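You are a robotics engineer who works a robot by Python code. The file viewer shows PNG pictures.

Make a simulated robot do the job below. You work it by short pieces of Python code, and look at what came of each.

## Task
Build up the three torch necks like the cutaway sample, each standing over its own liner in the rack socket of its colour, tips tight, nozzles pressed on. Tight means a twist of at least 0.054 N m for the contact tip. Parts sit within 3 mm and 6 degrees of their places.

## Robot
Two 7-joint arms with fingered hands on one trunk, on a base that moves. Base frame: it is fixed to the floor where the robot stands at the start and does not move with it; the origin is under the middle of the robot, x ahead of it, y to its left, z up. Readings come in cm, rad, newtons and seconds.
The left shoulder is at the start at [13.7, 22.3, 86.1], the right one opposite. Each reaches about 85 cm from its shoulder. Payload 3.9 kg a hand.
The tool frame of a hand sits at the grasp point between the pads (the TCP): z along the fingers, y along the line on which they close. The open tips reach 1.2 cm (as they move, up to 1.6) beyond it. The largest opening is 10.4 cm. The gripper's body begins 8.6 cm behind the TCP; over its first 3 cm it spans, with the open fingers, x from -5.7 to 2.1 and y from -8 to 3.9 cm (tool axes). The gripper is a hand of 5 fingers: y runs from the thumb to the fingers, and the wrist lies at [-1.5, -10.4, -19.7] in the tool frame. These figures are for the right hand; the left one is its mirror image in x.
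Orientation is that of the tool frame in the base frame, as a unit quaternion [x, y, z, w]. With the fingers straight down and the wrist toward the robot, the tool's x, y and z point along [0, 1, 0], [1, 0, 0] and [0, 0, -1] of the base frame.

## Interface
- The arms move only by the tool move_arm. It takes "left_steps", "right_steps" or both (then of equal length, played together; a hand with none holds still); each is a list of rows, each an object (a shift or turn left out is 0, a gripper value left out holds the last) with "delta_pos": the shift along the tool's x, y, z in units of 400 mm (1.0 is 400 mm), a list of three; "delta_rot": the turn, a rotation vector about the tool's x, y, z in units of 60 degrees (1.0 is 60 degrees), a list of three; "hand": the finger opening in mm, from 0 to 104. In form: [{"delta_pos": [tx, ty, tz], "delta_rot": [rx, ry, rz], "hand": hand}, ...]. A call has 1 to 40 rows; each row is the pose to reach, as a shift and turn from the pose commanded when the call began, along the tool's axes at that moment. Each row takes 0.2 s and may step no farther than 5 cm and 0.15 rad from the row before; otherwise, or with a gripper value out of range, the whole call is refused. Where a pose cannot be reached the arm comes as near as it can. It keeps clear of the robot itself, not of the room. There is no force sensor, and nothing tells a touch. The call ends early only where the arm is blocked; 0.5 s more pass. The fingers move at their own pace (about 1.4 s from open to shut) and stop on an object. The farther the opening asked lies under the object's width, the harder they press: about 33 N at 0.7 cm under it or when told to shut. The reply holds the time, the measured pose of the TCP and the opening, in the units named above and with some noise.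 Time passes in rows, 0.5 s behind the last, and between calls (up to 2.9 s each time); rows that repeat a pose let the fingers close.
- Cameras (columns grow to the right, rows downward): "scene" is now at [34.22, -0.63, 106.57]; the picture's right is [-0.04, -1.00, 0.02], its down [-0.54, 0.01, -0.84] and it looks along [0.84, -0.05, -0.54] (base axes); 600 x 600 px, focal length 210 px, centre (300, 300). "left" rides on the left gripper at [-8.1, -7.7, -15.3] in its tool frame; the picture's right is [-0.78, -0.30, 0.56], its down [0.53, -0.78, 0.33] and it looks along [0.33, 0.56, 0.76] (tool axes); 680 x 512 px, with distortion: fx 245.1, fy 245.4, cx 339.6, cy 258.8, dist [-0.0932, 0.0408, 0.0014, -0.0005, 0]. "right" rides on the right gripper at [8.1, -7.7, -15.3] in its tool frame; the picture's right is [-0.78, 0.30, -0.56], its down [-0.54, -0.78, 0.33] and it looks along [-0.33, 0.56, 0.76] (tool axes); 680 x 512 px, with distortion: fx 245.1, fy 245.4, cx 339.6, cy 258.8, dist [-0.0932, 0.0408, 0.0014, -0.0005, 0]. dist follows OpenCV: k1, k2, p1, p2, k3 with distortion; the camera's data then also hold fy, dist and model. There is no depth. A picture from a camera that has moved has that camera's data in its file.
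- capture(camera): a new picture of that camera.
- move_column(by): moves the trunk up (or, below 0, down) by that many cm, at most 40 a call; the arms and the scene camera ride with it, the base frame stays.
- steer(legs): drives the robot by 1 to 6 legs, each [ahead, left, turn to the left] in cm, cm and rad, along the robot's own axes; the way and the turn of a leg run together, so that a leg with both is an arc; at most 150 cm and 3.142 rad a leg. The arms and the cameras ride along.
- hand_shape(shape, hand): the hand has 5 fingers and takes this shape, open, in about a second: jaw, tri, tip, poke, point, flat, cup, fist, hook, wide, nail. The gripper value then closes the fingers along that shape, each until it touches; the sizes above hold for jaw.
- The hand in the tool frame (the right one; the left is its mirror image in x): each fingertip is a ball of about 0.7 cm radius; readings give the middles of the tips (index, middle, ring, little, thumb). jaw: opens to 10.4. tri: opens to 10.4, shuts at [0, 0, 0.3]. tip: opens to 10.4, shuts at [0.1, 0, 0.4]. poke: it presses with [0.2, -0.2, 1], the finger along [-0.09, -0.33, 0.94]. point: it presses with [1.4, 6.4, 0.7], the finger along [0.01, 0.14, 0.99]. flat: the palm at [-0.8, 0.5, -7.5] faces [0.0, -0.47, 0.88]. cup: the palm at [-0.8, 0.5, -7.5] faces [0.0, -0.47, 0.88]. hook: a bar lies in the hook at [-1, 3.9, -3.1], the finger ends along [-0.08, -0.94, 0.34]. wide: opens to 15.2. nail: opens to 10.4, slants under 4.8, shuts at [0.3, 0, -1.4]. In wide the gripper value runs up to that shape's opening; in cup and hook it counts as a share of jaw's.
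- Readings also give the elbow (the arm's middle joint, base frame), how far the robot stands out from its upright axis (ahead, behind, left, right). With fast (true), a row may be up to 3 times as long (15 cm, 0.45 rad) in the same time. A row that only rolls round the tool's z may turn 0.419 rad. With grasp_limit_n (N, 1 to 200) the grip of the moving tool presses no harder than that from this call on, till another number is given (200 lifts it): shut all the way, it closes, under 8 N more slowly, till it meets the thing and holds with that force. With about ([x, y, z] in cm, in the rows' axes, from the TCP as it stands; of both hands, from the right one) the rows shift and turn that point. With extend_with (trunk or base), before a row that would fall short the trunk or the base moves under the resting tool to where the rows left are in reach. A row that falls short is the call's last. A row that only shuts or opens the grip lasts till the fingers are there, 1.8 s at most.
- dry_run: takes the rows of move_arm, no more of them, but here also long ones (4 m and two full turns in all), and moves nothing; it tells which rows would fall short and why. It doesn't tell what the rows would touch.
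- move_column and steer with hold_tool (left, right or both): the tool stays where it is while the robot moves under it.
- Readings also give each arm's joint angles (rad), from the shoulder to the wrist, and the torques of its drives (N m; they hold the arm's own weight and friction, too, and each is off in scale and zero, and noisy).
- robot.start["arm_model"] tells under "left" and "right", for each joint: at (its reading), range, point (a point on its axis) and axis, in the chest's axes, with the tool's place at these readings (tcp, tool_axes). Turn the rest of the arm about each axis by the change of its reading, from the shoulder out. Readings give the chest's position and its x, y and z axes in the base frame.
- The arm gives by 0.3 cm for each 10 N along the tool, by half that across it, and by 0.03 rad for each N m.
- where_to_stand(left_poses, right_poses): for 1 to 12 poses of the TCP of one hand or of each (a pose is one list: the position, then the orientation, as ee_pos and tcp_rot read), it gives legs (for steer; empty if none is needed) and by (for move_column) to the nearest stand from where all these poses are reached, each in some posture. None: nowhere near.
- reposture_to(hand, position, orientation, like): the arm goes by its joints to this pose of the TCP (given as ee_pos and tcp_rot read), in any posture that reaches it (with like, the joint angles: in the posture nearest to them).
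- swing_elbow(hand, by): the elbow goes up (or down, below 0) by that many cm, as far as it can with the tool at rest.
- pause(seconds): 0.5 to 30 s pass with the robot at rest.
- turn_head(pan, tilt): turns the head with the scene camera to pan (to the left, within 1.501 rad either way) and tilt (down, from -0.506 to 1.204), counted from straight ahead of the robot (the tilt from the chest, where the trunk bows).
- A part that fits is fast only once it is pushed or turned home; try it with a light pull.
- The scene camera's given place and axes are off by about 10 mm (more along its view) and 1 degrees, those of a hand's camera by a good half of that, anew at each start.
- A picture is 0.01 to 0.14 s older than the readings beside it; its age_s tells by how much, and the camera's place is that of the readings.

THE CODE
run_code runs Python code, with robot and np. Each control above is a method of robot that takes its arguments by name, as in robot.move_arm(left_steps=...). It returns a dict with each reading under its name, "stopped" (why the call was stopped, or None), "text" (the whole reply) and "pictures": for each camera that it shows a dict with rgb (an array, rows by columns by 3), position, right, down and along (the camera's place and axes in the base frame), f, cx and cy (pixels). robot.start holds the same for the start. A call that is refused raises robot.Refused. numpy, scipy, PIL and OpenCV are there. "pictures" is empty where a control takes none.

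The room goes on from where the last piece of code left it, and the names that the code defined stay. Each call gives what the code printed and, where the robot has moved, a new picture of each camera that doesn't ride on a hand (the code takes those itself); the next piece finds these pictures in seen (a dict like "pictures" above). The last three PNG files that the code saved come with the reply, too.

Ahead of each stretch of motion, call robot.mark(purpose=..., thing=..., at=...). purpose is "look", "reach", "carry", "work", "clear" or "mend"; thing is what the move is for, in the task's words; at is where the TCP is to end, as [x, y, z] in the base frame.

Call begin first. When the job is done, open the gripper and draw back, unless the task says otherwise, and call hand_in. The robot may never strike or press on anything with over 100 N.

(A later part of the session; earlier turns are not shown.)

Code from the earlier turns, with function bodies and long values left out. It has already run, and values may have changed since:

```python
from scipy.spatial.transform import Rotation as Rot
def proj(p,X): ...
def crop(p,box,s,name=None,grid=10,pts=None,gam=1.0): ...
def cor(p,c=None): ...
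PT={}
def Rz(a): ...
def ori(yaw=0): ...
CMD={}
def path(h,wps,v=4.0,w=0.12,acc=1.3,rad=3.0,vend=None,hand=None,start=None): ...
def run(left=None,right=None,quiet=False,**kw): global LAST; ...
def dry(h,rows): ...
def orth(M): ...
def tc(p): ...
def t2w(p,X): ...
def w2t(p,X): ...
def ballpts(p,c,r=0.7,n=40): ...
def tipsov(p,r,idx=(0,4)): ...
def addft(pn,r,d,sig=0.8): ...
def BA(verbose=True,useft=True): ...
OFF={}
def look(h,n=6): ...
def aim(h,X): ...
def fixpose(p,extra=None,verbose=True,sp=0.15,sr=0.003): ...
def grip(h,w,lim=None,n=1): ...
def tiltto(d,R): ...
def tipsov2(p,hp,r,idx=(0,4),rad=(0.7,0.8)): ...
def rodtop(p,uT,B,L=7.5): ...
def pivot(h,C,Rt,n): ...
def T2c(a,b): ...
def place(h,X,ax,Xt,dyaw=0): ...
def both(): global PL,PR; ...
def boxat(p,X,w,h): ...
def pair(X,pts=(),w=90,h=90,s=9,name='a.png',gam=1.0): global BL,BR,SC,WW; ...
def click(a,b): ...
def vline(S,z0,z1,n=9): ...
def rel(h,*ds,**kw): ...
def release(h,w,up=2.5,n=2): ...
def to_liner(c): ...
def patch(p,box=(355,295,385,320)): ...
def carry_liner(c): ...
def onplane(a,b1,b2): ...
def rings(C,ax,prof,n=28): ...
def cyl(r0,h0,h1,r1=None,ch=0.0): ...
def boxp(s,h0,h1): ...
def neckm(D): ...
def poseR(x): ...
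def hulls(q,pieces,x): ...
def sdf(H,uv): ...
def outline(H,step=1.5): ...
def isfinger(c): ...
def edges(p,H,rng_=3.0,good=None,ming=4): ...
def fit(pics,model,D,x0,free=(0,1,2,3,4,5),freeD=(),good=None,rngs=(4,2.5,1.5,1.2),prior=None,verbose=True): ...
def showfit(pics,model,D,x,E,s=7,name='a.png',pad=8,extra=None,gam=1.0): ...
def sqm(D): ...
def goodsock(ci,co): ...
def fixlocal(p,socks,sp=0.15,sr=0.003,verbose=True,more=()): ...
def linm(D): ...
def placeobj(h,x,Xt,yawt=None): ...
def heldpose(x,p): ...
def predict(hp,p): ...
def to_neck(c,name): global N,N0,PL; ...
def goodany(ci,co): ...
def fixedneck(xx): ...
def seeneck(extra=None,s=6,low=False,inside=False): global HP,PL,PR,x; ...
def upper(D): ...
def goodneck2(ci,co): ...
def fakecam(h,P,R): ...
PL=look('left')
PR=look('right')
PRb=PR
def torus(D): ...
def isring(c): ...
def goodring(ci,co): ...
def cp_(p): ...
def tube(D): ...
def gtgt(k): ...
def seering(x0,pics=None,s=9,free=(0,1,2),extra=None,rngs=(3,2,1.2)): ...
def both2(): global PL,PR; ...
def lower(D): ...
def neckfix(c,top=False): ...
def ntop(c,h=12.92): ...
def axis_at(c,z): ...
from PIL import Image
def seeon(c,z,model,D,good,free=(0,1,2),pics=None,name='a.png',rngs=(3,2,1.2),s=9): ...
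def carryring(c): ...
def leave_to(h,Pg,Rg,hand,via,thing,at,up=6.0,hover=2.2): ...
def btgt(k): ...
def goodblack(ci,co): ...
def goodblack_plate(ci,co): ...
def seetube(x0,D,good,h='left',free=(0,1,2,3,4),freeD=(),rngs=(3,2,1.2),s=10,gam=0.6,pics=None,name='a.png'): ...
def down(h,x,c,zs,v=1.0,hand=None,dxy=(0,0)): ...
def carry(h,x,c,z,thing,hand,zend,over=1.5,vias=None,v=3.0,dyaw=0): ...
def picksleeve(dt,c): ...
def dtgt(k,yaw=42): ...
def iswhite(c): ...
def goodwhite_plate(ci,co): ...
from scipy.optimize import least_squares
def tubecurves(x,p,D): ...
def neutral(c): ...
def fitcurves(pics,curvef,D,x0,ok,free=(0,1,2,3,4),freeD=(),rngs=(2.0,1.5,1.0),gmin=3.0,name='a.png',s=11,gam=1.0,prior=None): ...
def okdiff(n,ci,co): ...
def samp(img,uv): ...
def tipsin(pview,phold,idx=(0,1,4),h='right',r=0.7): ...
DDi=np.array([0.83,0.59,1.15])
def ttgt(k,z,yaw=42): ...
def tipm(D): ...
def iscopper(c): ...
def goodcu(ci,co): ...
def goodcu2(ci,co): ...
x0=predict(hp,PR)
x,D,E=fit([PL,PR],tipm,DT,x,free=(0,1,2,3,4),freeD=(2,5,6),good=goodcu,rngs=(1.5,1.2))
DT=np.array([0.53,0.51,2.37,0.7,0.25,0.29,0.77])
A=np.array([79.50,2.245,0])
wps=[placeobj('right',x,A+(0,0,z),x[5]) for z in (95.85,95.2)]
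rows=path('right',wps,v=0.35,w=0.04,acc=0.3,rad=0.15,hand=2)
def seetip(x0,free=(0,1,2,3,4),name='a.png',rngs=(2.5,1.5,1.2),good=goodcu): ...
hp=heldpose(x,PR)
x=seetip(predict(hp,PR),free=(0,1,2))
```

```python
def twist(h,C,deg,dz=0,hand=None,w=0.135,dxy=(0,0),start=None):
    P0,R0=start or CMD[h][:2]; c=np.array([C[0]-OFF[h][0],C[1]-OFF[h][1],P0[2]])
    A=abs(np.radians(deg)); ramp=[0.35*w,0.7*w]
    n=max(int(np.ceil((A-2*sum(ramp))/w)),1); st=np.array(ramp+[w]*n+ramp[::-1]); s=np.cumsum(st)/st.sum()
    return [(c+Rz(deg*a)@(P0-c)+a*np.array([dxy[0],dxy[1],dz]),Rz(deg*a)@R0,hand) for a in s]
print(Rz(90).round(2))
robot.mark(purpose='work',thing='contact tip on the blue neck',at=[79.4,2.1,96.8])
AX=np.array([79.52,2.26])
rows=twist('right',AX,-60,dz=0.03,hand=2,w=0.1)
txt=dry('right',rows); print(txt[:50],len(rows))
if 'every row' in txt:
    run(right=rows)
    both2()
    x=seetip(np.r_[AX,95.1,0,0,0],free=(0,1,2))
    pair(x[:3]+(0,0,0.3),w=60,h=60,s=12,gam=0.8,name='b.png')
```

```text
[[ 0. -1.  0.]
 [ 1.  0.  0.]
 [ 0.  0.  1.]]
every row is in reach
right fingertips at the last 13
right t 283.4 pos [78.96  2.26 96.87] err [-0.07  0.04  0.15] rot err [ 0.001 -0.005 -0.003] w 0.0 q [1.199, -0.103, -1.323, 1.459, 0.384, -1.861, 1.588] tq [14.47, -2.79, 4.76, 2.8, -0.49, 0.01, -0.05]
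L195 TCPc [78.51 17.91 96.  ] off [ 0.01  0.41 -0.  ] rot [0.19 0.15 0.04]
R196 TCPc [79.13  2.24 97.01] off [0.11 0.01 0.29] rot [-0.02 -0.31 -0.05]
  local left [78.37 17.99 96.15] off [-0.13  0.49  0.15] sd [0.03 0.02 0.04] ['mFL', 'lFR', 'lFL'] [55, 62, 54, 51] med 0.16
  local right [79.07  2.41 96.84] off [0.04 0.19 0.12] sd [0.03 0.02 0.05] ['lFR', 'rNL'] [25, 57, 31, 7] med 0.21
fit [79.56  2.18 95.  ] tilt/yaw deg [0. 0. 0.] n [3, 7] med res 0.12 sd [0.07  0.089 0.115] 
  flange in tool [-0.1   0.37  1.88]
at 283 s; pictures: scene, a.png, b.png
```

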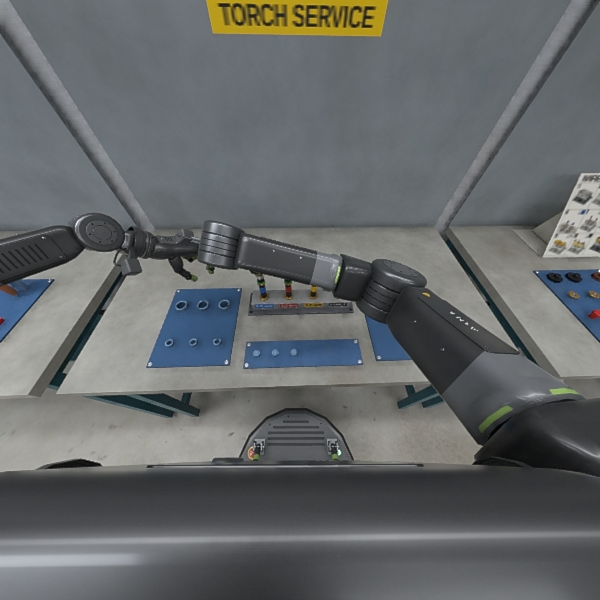

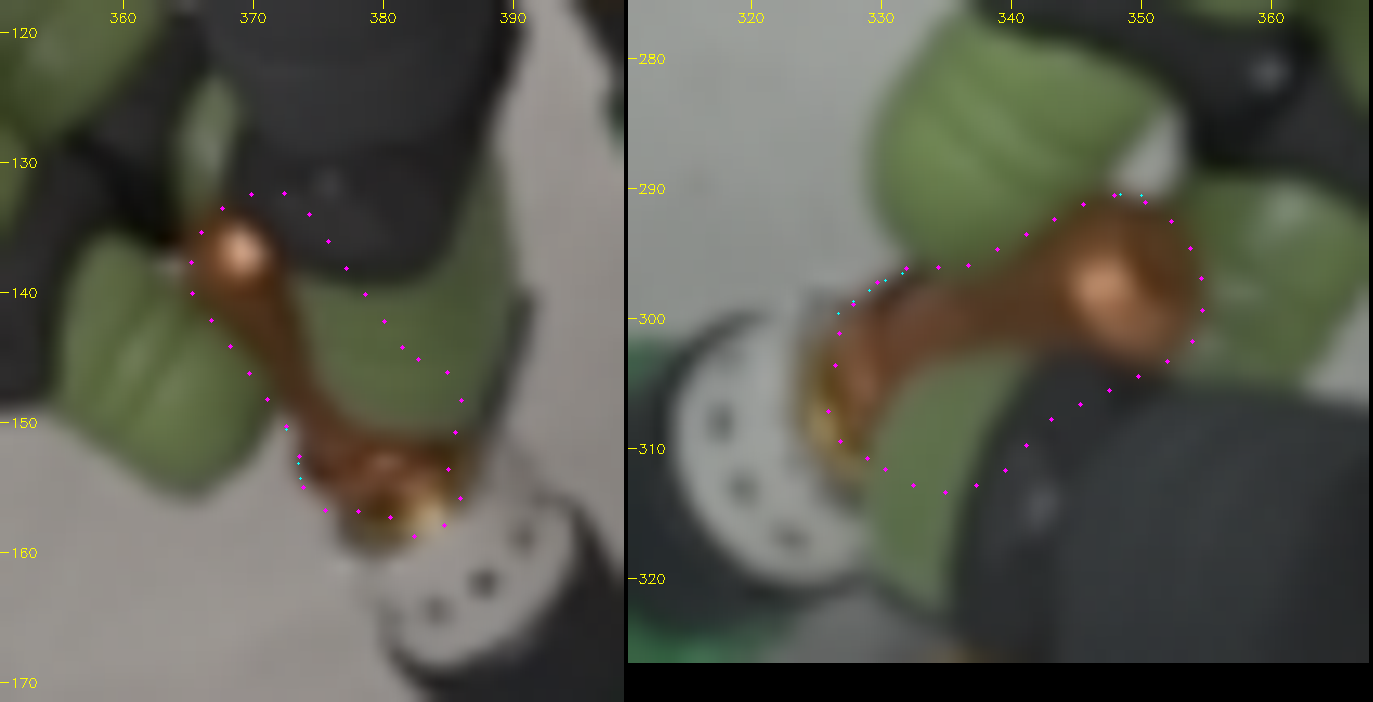

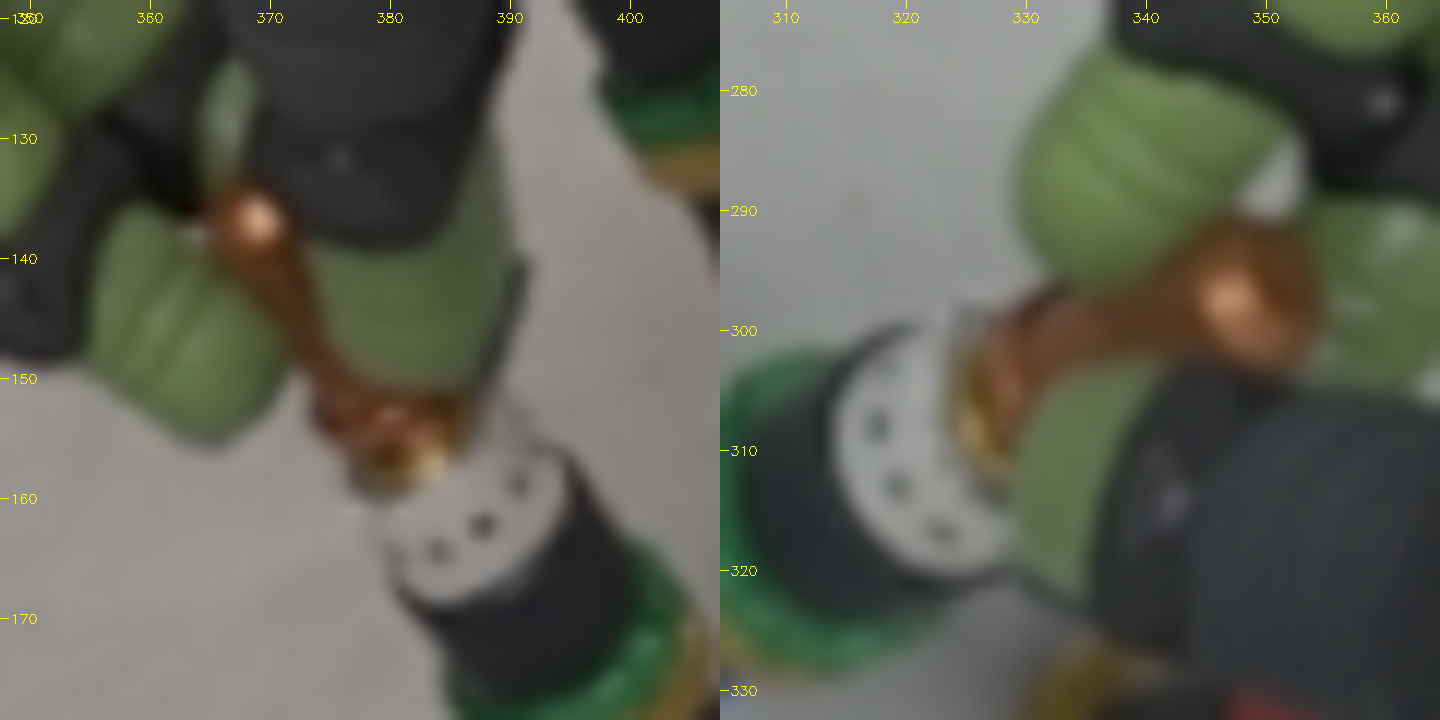

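```python
grip('right',20)
both2()
x=seetip(np.r_[AX,95.1,0,0,0],free=(0,1,2,3,4))
pair(np.r_[AX,95.4],w=60,h=60,s=12,gam=0.8,name='b.png')
```

```text
right t 285.1 pos [79.01  2.21 96.76] err [-0.02 -0.01  0.04] rot err [-0.002 -0.005  0.003] w 2.02 q [1.197, -0.103, -1.325, 1.459, 0.384, -1.857, 1.587] tq [15.8, -2.7, 5.69, 3.82, -0.86, -0.01, -0.05]
  tips [0.92, 1.74, 0.38] [-0.9, 1.65, 0.39] [0.01, -1.75, 0.27]
L197 TCPc [78.53 17.92 96.01] off [0.03 0.42 0.01] rot [0.19 0.16 0.05]
R198 TCPc [79.15  2.36 96.76] off [0.13 0.13 0.04] rot [ 0.04 -0.05  0.16]
  local left [78.43 18.03 96.16] off [-0.07  0.53  0.16] sd [0.03 0.02 0.04] ['mFL', 'lFR', 'lFL'] [49, 60, 56, 51] med 0.19
  local right [79.12  2.42 96.71] off [ 0.09  0.19 -0.01] sd [0.03 0.03 0.06] ['lFR', 'rNL'] [4, 59, 14, 0] med 0.27
fit [79.4   2.42 95.25] tilt/yaw deg [3.77 2.95 0.  ] n [20, 25] med res 0.28 sd [0.088 0.126 0.106 0.037 0.027] 
  flange in tool [0.06 0.14 1.48]
at 285 s; pictures: scene, a.png, b.png
```

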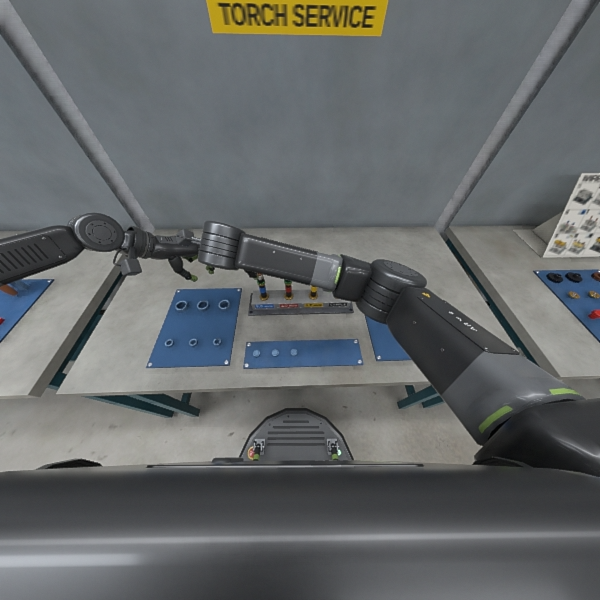

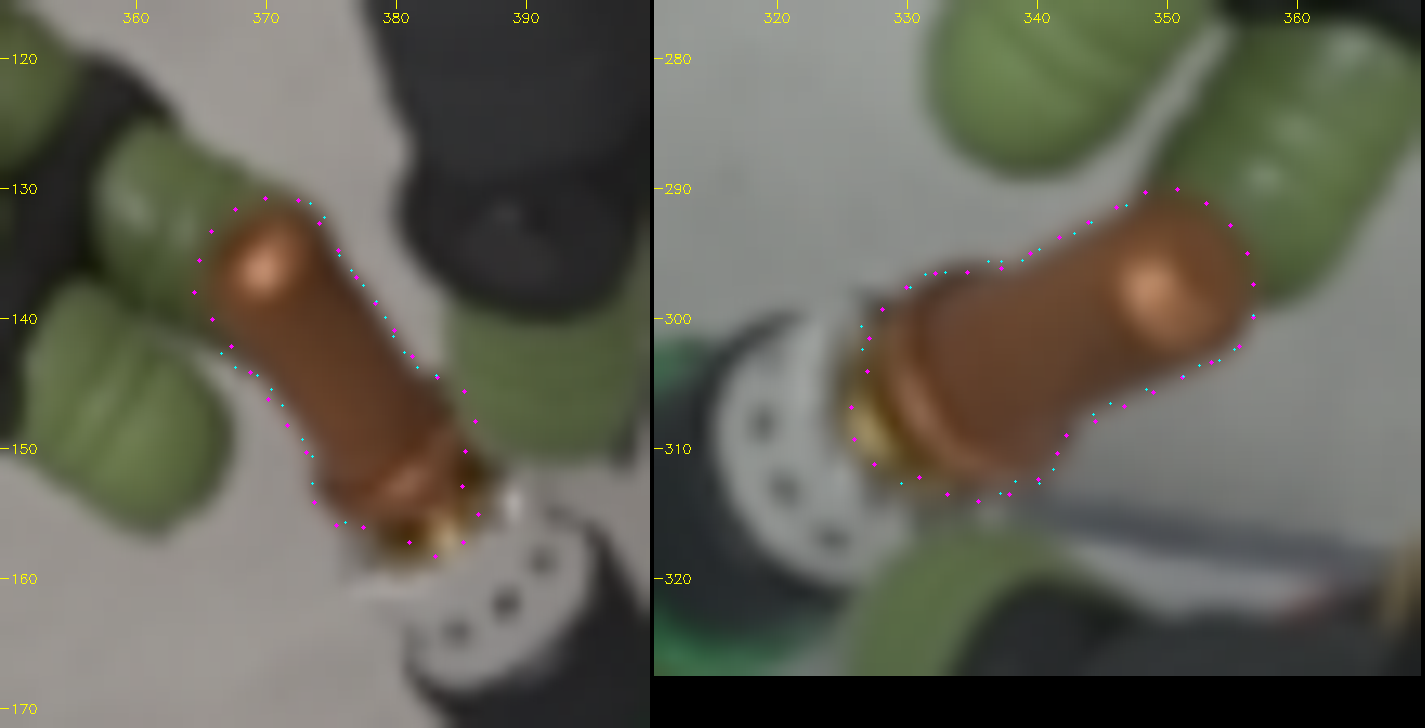

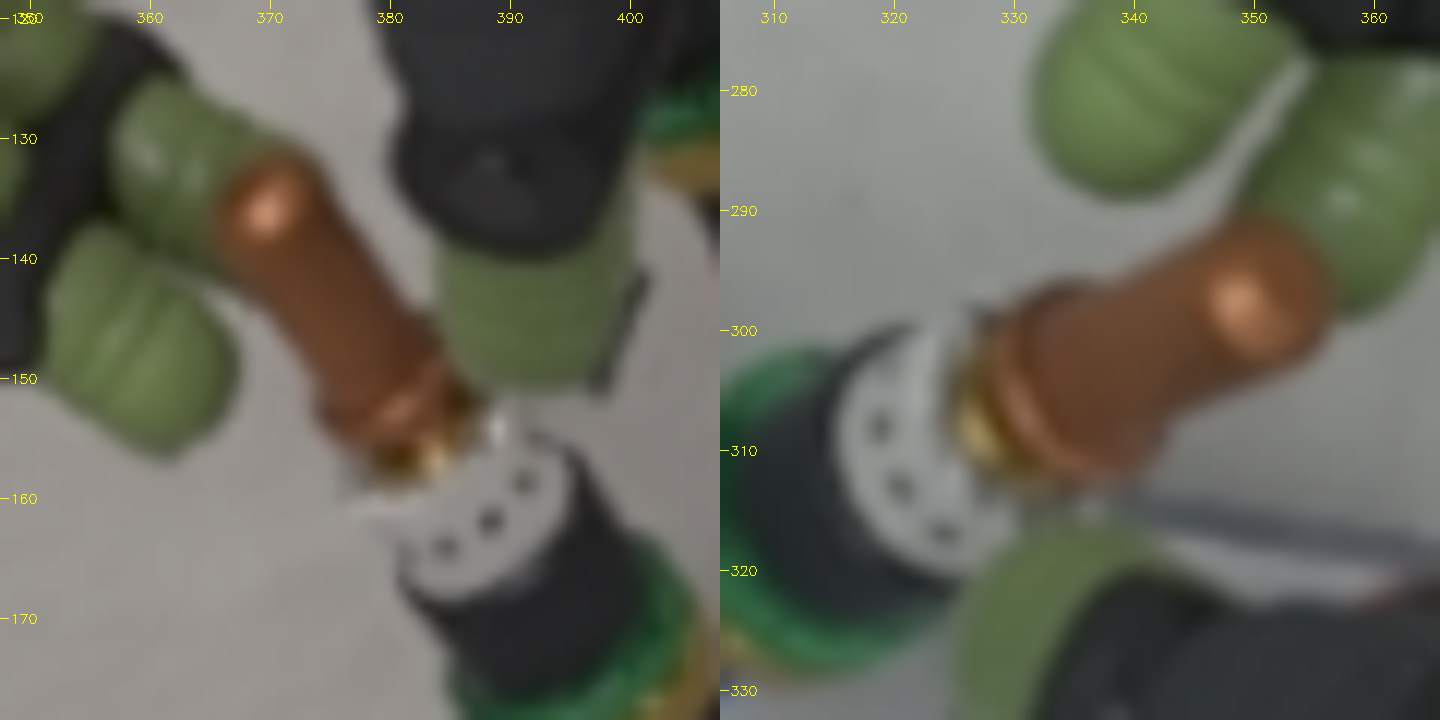

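```python
PLref=dict(PL)
PIN=np.array([-0.03,0.28,0.0]); OFFT=np.array([0.03,0.14,-0.04])
def tpose(c,yaw,z,off=None):
    R=ori(yaw); return (np.r_[AXS[c],z]-R@PIN-(OFFT if off is None else off),R)
AXS={'B':np.array([79.50,2.26])}
def yawof(R): return np.degrees(np.arctan2(R[1,1],R[0,1]))
def swing(c,yaw1,z,hand,w=0.14,off=None,h='right'):
    P0,R0=CMD[h][:2]; y0=yawof(R0); A=abs(np.radians(yaw1-y0)); ramp=[0.35*w,0.7*w]
    n=max(int(np.ceil((A-2*sum(ramp))/w)),1); st=np.array(ramp+[w]*n+ramp[::-1]); s=np.cumsum(st)/st.sum()
    Pa,Ra=tpose(c,y0,P0[2]+OFFT[2],off); dP=Ra.T@(P0-Pa); dR=Rot.from_matrix(Ra.T@R0).as_rotvec(); out=[]
    for a in s:
        P,R=tpose(c,y0+a*(yaw1-y0),(P0[2]+OFFT[2])*(1-a)+a*z,off); b=max(0,1-a*2)
        out.append((P+b*R@dP,R@Rot.from_rotvec(b*dR).as_matrix(),hand))
    return out
print(yawof(CMD['right'][1]))
rows=swing('B',120,96.8,22)
txt=dry('right',rows); print(txt[:300],len(rows))
if 'every row' in txt:
    run(right=rows)
    both2()
    x=seetip(np.r_[AX,95.1,0,0,0],free=(0,1,2))
    pair(np.r_[AX,95.4],w=60,h=60,s=12,gam=0.8,name='b.png')
```

```text
-18.049142950590404
every row is in reach
right fingertips at the last pose, as now bent (base frame): [[77.9, 2.9, 96.4], [79.5, 3.8, 96.4], [82.0, 2.6, 102.5], [83.1, 2.9, 103.1], [80.5, 0.3, 96.5]] 20
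right t 289.5 pos [79.5   1.86 96.91] err [-0.08 -0.    0.07] rot err [0.002 0.001 0.005] w 2.2 q [1.368, -0.049, -1.26, 0.805, 1.817, -1.459, -1.302] tq [19.35, -1.17, 5.04, 3.12, 0.55, 0.08, -0.03]
L199 TCPc [78.53 17.91 96.  ] off [ 0.03  0.41 -0.  ] rot [0.19 0.15 0.05]
R200 TCPc [79.51  1.99 97.01] off [-0.08  0.12  0.17] rot [0.13 0.19 0.1 ]
  local left [78.41 18.   96.16] off [-0.09  0.5   0.16] sd [0.03 0.02 0.04] ['mFL', 'lFR', 'lFL'] [48, 70, 56, 55] med 0.18
  local right [79.48  1.83 96.92] off [-0.1  -0.03  0.08] sd [0.02 0.03 0.02] ['mFL', 'mNL', 'lNR'] [51, 36, 69] med 0.27
fit [79.53  2.55 94.71] tilt/yaw deg [0. 0. 0.] n [1, 27] med res 0.16 sd [0.017 0.052 0.063] 
  flange in tool [-0.39  0.57  2.21]
at 290 s; pictures: scene, a.png, b.png
```

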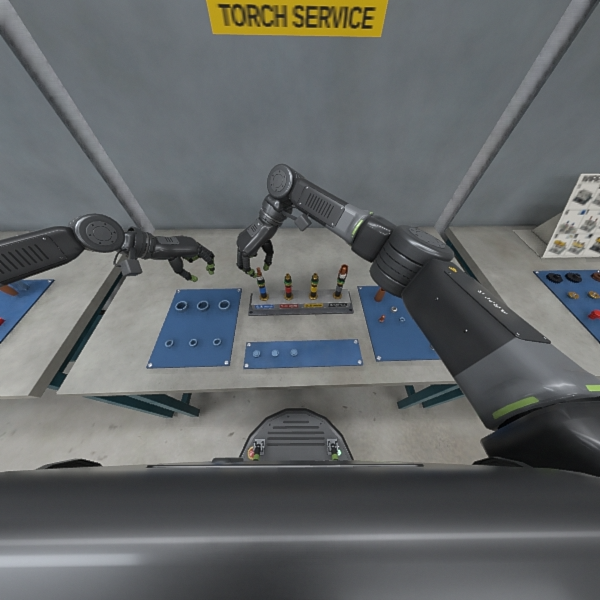

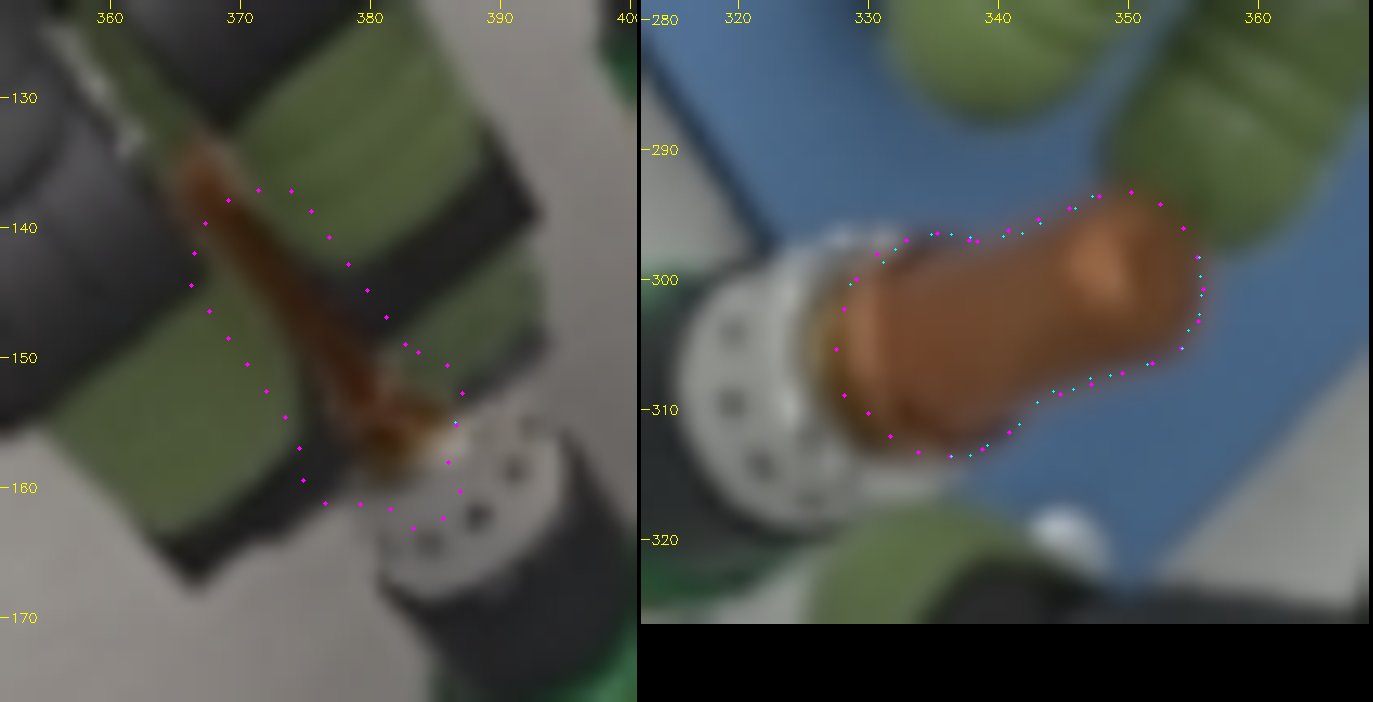

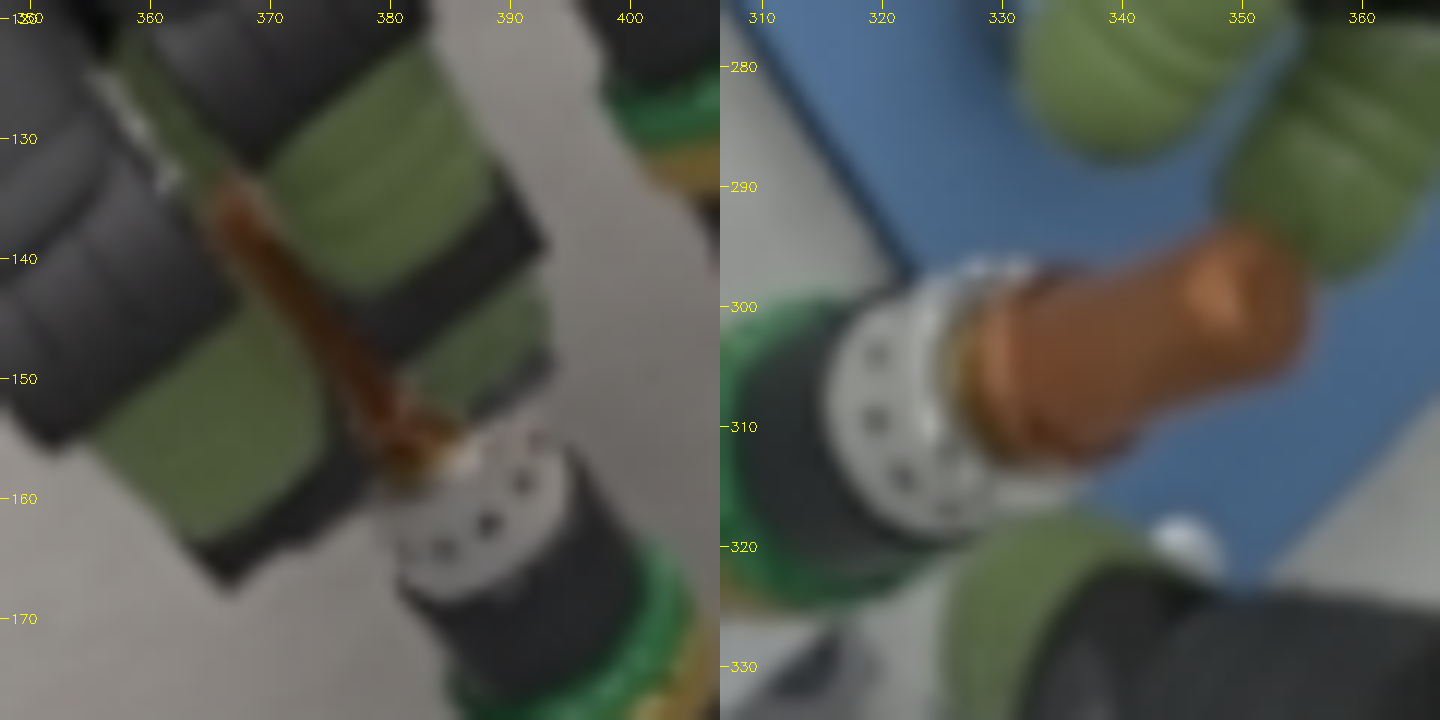

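```python
OY={'B':np.array([[-18,0.07,0.17,-0.01],[42,0.0,0.12,-0.04],[120,-0.07,0.0,0.07]])}
def offy(c,yaw): T=OY[c]; return np.array([np.interp(yaw,T[:,0],T[:,k]) for k in (1,2,3)])
def tpose(c,yaw,z,off=None):
    R=ori(yaw); return (np.r_[AXS[c],z]-R@PIN-offy(c,yaw),R)
def prof(A,w):
    ramp=[0.35*w,0.7*w]; n=max(int(np.ceil((A-2*sum(ramp))/w)),1); st=np.array(ramp+[w]*n+ramp[::-1]); return np.cumsum(st)/st.sum()
def arc(c,y0,y1,z0,z1,hand,w=0.14,pre=0.0):
    s=prof(abs(np.radians(y1-y0)),w)
    return [tpose(c,y0+a*(y1-y0),z0+a*(z1-z0)-pre*min(1,(i+1)/3))+(hand,) for i,a in enumerate(s)]
def tipheight(c,name='a.png'):
    # tip and diffuser both fitted in the fixed left camera, on the same axis
    xd,_=fitcurves([PL],tubecurves,DDi,np.r_[PT['s'+c][:2],93.45,0,0,0],okdiff,free=(0,1),rngs=(1.5,1.0,1.0),name='c.png')
    return xd
P1,R1=tpose('B',120,96.85)
run(right=[(P1,R1,2)],grasp_limit_n=5,quiet=True)
grip('right',2,5)
run(right=arc('B',120,-18,96.85,96.75,2,pre=0.18))
both2(); PLg,PRg=dict(PL),dict(PR)
pair(np.r_[AX,95.4],w=60,h=60,s=12,gam=0.8,name='b.png')
```

```text
right t 290.9 pos [79.68  2.   96.73] err [-0.   -0.   -0.05] rot err [0.003 0.003 0.   ] w 0.02 q [1.388, -0.052, -1.306, 0.787, 1.864, -1.44, -1.312] tq [18.44, -0.36, 4.63, 3.14, 0.44, 0.16, -0.05]
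  tips [0.98, 0.79, 0.42] [-0.8, 0.74, 0.36] [0.12, -0.93, 0.27]
right t 295.4 pos [79.15  2.17 96.71] err [-0.02 -0.04  0.13] rot err [ 0.002  0.001 -0.007] w 0.03 q [1.484, -0.077, -1.613, 1.4, 0.846, -1.667, 1.791] tq [15.14, -0.91, 5.24, 1.49, -0.35, -0.04, -0.08]
L201 TCPc [78.53 17.9  95.99] off [ 0.03  0.4  -0.01] rot [0.2  0.17 0.05]
R202 TCPc [79.27  2.27 96.73] off [0.1  0.07 0.15] rot [ 0.16  0.12 -0.36]
  local left [78.44 18.07 96.12] off [-0.06  0.57  0.12] sd [0.03 0.02 0.04] ['mFL', 'lFR', 'lFL'] [49, 62, 54, 57] med 0.19
  local right [79.24  2.42 96.69] off [0.07 0.21 0.11] sd [0.03 0.03 0.04] ['mFL', 'mNR', 'lFR', 'rNL'] [0, 56, 23, 0] med 0.15
at 295 s; pictures: scene, b.png
```

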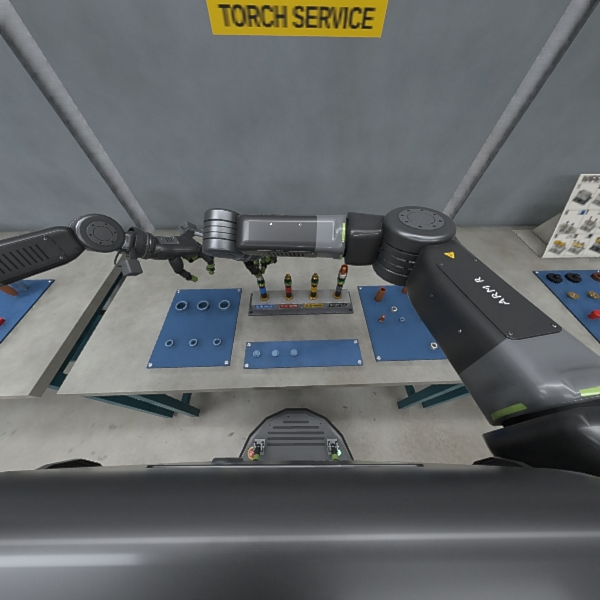

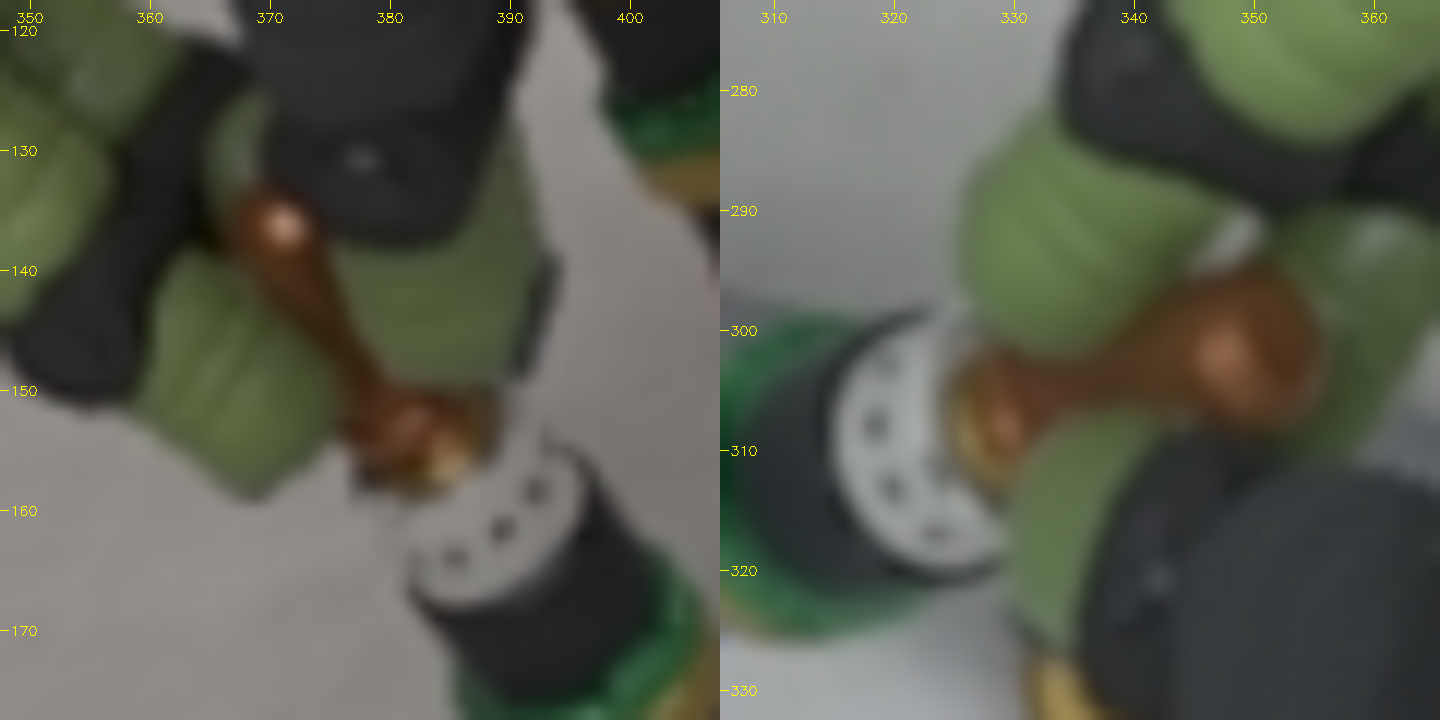

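```python
grip('right',22)
both2()
def tmatch(pa,pb,box,maskf=None,r=4):
    # subpixel shift of a patch from picture pa to pb
    u0,v0,u1,v1=box; uu,vv=np.meshgrid(np.arange(u0,u1+0.1,0.5),np.arange(v0,v1+0.1,0.5)); uv=np.c_[uu.ravel(),vv.ravel()]
    A=samp(pa,uv); m=np.ones(len(uv),bool) if maskf is None else maskf(A)
    uv=uv[m]; A=A[m]; A=A/A.mean()
    def f(d):
        B=samp(pb,uv+d); return (B/B.mean()-A).ravel()
    best=min(((np.sum(f(np.array([a,b]))**2),a,b) for a in np.arange(-r,r+.1,0.5) for b in np.arange(-r,r+.1,0.5)))
    return least_squares(f,np.array(best[1:],float)+0.01,diff_step=None,x_scale=1,loss='soft_l1',f_scale=0.1).x
def dheight(pa,pb,c,zf=95.15):
    q=cor(pa); A=np.r_[PT['s'+c][:2],0]
    ut=proj(q,np.array([A+(0,0,zf+2.2)]))[0]; ud=proj(q,np.array([A+(0,0,93.3)]))[0]
    up=proj(q,np.array([A+(0,0,97.5)]))[0]-proj(q,np.array([A+(0,0,96.5)]))[0]
    dt=tmatch(pa,pb,(ut[0]-4,ut[1]-4,ut[0]+4,ut[1]+4),iscopper); dd=tmatch(pa,pb,(ud[0]-9,ud[1]-6,ud[0]+11,ud[1]+11))
    d=dt-dd; print('tip',dt.round(2),'neck',dd.round(2),'dz',round(d@up/(up@up),3),'side',round((d[0]*up[1]-d[1]*up[0])/(up@up),3))
    return d@up/(up@up)
dheight(PLref,PL,'B')
a=crop(PLref,(350,120,405,175),12,None,gam=0.8); b=crop(PL,(350,120,405,175),12,None,gam=0.8)
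Image.fromarray(np.hstack([a,b])).save('a.png')
pair(np.r_[AX,95.4],w=60,h=60,s=12,gam=0.8,name='b.png')
```

```text
right t 297.1 pos [79.04  2.15 96.6 ] err [-0.13 -0.06  0.02] rot err [ 0.001  0.006 -0.001] w 2.19 q [1.482, -0.077, -1.613, 1.398, 0.85, -1.663, 1.787] tq [16.98, -0.43, 6.31, 1.45, -0.79, -0.17, -0.08]
  tips [0.95, 1.78, 0.38] [-0.86, 1.9, 0.4] [0.0, -1.9, 0.27]
L203 TCPc [78.53 17.92 96.01] off [0.03 0.42 0.01] rot [0.19 0.16 0.05]
R204 TCPc [79.16  2.24 96.7 ] off [-0.02  0.04  0.12] rot [ 0.19  0.26 -0.08]
  local left [78.39 18.03 96.13] off [-0.11  0.53  0.13] sd [0.03 0.02 0.04] ['mFL', 'lFR', 'lFL'] [50, 61, 63, 54] med 0.17
  local right [79.15  2.43 96.59] off [-0.02  0.23  0.01] sd [0.03 0.03 0.04] ['mFL', 'lFR', 'rNL'] [0, 58, 18, 0] med 0.17
tip [-0.06  0.25] neck [-0.24 -0.16] dz -0.047 side 0.01
at 297 s; pictures: scene, a.png, b.png
```

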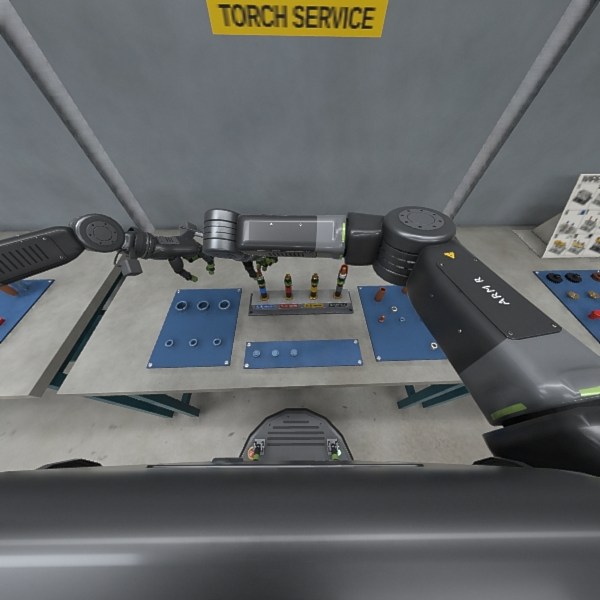

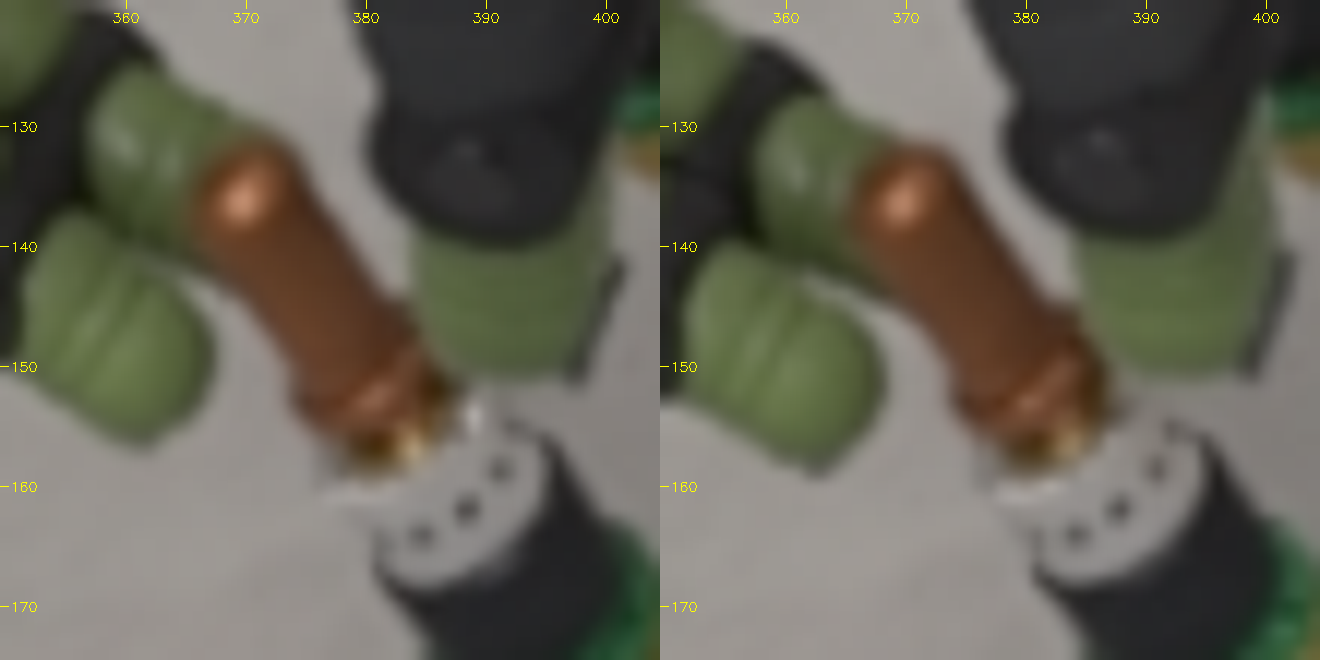

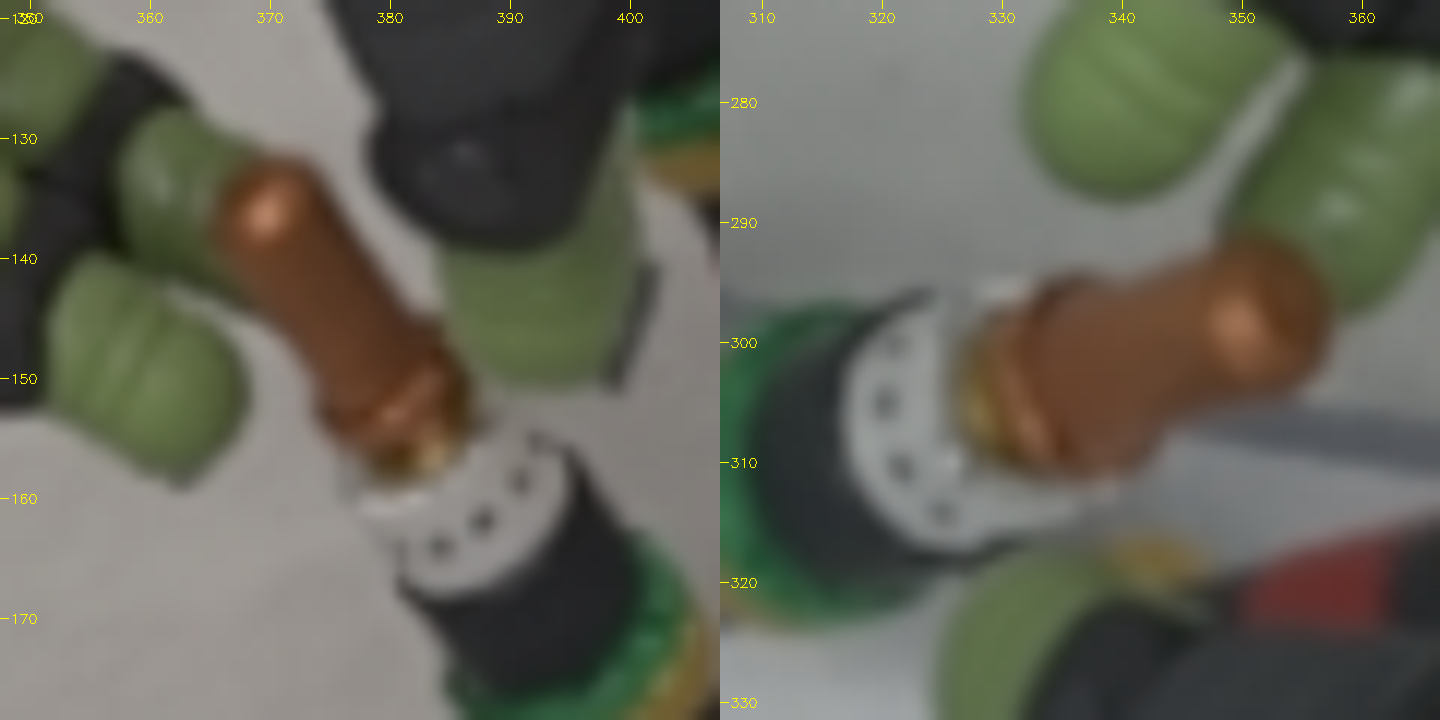

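```python
def ovl(p,c3,zs,rs,name=None,w=44,s=14):
    q=cor(p); pts=[]
    for z,r in zip(zs,rs):
        t=np.linspace(0,2*np.pi,30,endpoint=False); pts.append(np.c_[c3[0]+r*np.cos(t),c3[1]+r*np.sin(t),np.full(30,z)])
    uv=proj(q,np.vstack(pts)); c=uv.mean(0).round().astype(int)
    return crop(p,(max(c[0]-w//2,0),max(c[1]-w//2,0),max(c[0]-w//2,0)+w,max(c[1]-w//2,0)+w),s,name,pts=uv,gam=0.8)
Sx=np.array([80.44,-21.70])
xd,_=fitcurves([PRb],tubecurves,DDi,np.r_[Sx,93.45,0,0,0],okdiff,free=(0,1),rngs=(1.5,1.0,1.0),name='c.png')
a=ovl(PRb,Sx,[94.7,97.0],[0.7,0.5]); b=ovl(PL,Sx,[94.7,97.0],[0.7,0.5]); c=ovl(PL,[79.5,2.27],[95.1,97.4],[0.7,0.5])
Image.fromarray(np.hstack([a,b,c])).save('a.png')
x=seetip(np.r_[AX,95.1,0,0,0],free=(2,),name='b.png')
```

```text
fit [ 80.45 -21.69  93.45] tilt [0. 0.] D [0.83 0.59 1.15] n [55] med 0.28 sd [0.017 0.012]
fit [79.52  2.26 95.12] tilt/yaw deg [0. 0. 0.] n [22, 22] med res 0.23 sd [0.015] 
  flange in tool [-0.05  0.41  1.47]
at 297 s; pictures: c.png, a.png, b.png
```

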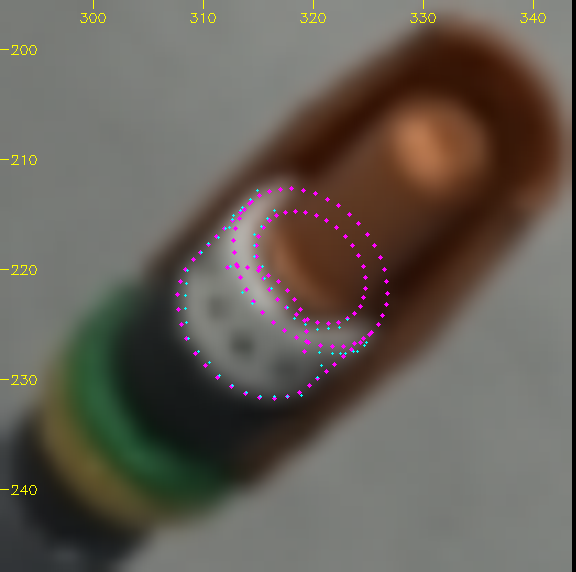

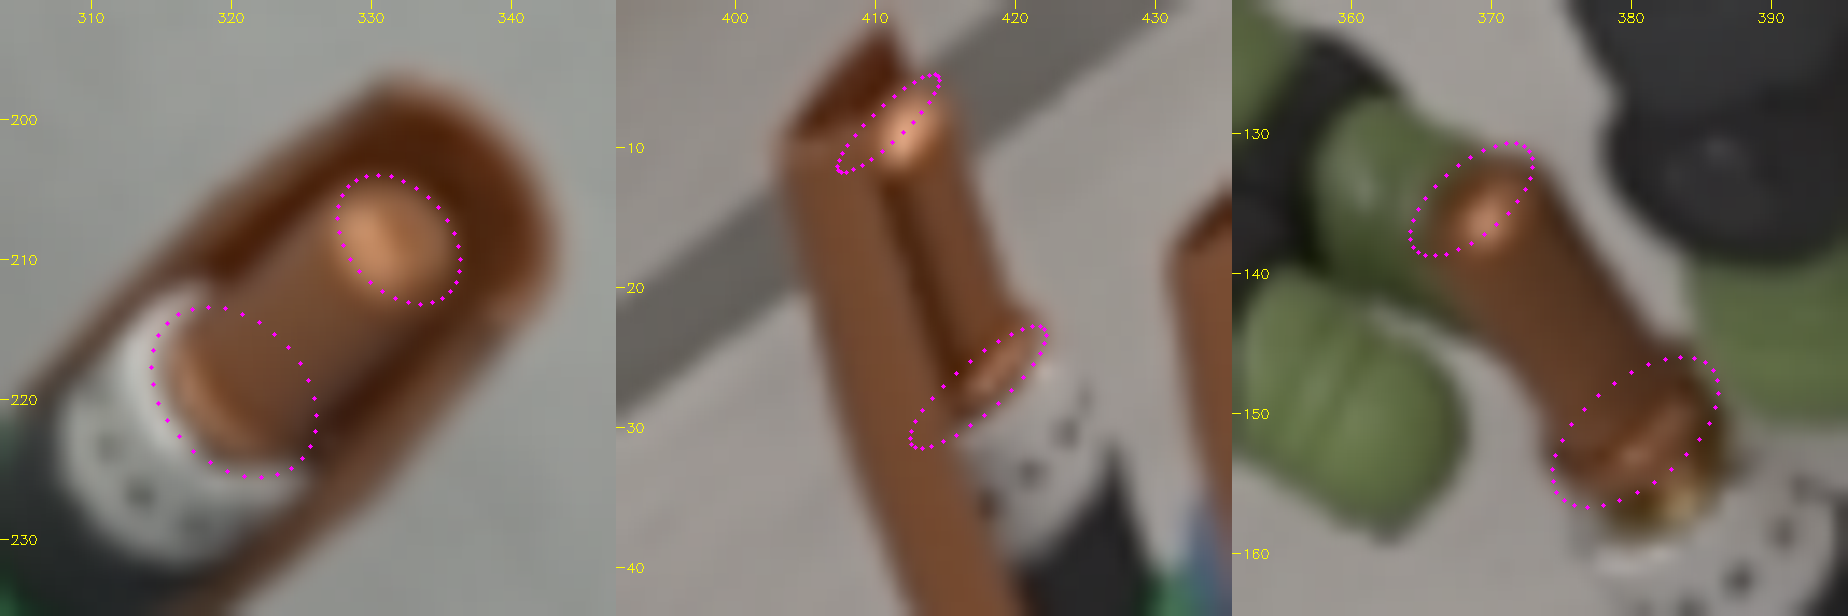

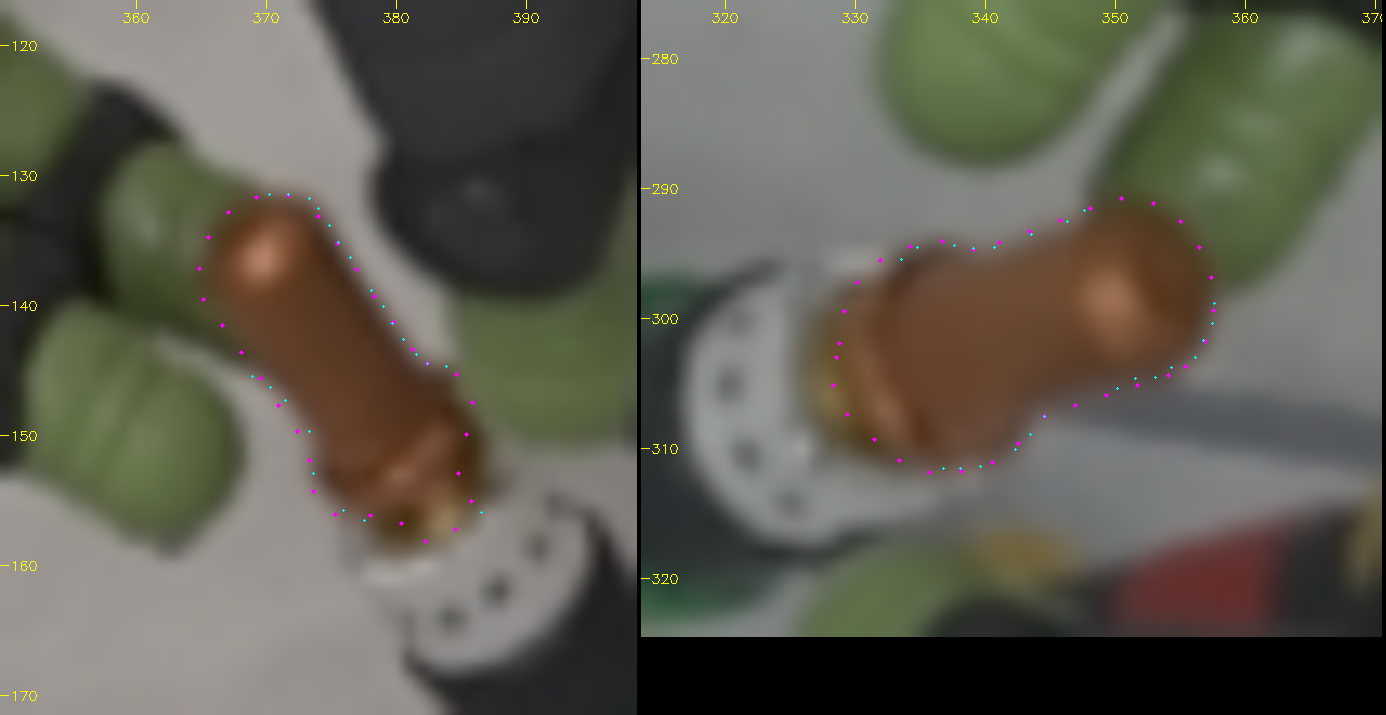

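```python
OY['B'][0]=[-18,-0.02,0.2,0.0]
YA,YB=120,-18
def cycle(c,zf,lim=5,cmd=2,pitch=0.05,pre=0.12,ya=None,yb=None,opn=22,w=0.146,reopen=True):
    ya=YA if ya is None else ya; yb=YB if yb is None else yb
    z=zf+1.72
    P0,R0=CMD['right'][:2]; y0=yawof(R0); z0=P0[2]+offy(c,y0)[2]
    rows=arc(c,y0,ya,z0,z,opn,w=w) if abs(y0-ya)>1 else []
    rows+=[tpose(c,ya,z)+(cmd,)]
    rows+=arc(c,ya,yb,z,z-pitch,cmd,w=w,pre=pre)
    if reopen: rows+=[rows[-1][:2]+(opn,)]
    return rows
HT={'B':[]}
for i in range(2):
    Pp=dict(PL)
    rows=cycle('B',95.1-0.05*i); print(len(rows))
    run(right=rows,grasp_limit_n=5)
    both2()
    dheight(Pp,PL,'B'); HT['B'].append(dheight(PLref,PL,'B'))
    x=seetip(np.r_[AX,95.0,0,0,0],free=(2,),name='b.png')
```

```text
40
right t 307.7 pos [79.26  2.2  96.77] err [-0.    0.02  0.12] rot err [-0.004  0.005  0.003] w 2.01 q [1.518, -0.08, -1.653, 1.393, 0.892, -1.634, 1.801] tq [16.73, -0.51, 6.29, 1.32, -0.79, -0.21, -0.07]
L205 TCPc [78.53 17.92 96.  ] off [ 0.03  0.42 -0.  ] rot [0.19 0.16 0.05]
R206 TCPc [79.37  2.17 96.7 ] off [ 0.1  -0.    0.05] rot [-0.1   0.25  0.25]
  local left [78.39 18.01 96.12] off [-0.11  0.51  0.12] sd [0.03 0.02 0.04] ['mFL', 'lFR', 'lFL'] [51, 70, 64, 57] med 0.16
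  local right [79.32  2.4  96.67] off [0.05 0.22 0.02] sd [0.03 0.03 0.04] ['mFL', 'mNR', 'lFR', 'rNL'] [0, 58, 20, 0] med 0.21
tip [0.04 0.49] neck [-0.06  0.15] dz -0.036 side 0.012
tip [-0.02  0.79] neck [-0.3  -0.02] dz -0.091 side 0.027
fit [79.52  2.26 95.11] tilt/yaw deg [0. 0. 0.] n [17, 28] med res 0.19 sd [0.015] 
  flange in tool [-0.06  0.24  1.56]
40
right t 317.6 pos [79.21  2.2  96.73] err [-0.05  0.02  0.13] rot err [0.    0.003 0.   ] w 2.25 q [1.51, -0.077, -1.639, 1.398, 0.88, -1.642, 1.798] tq [16.29, -0.89, 6.19, 1.17, -0.84, -0.1, -0.1]
L207 TCPc [78.53 17.92 96.  ] off [ 0.03  0.42 -0.  ] rot [0.19 0.17 0.05]
R208 TCPc [79.36  2.21 96.69] off [0.1  0.04 0.09] rot [0.04 0.17 0.04]
  local left [78.39 18.02 96.11] off [-0.11  0.52  0.11] sd [0.03 0.02 0.04] ['mFL', 'lFR', 'lFL'] [56, 62, 60, 56] med 0.18
  local right [79.26  2.43 96.62] off [-0.01  0.26  0.02] sd [0.03 0.03 0.04] ['mFL', 'mFR', 'mNR', 'lFR', 'rNL'] [0, 55, 18, 0] med 0.21
tip [0.19 0.15] neck [-0.03 -0.08] dz -0.034 side -0.006
tip [0.17 0.91] neck [-0.32 -0.1 ] dz -0.121 side 0.02
fit [79.52  2.26 95.05] tilt/yaw deg [0. 0. 0.] n [16, 25] med res 0.19 sd [0.019] 
  flange in tool [-0.08  0.31  1.57]
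at 318 s; pictures: scene, b.png
```

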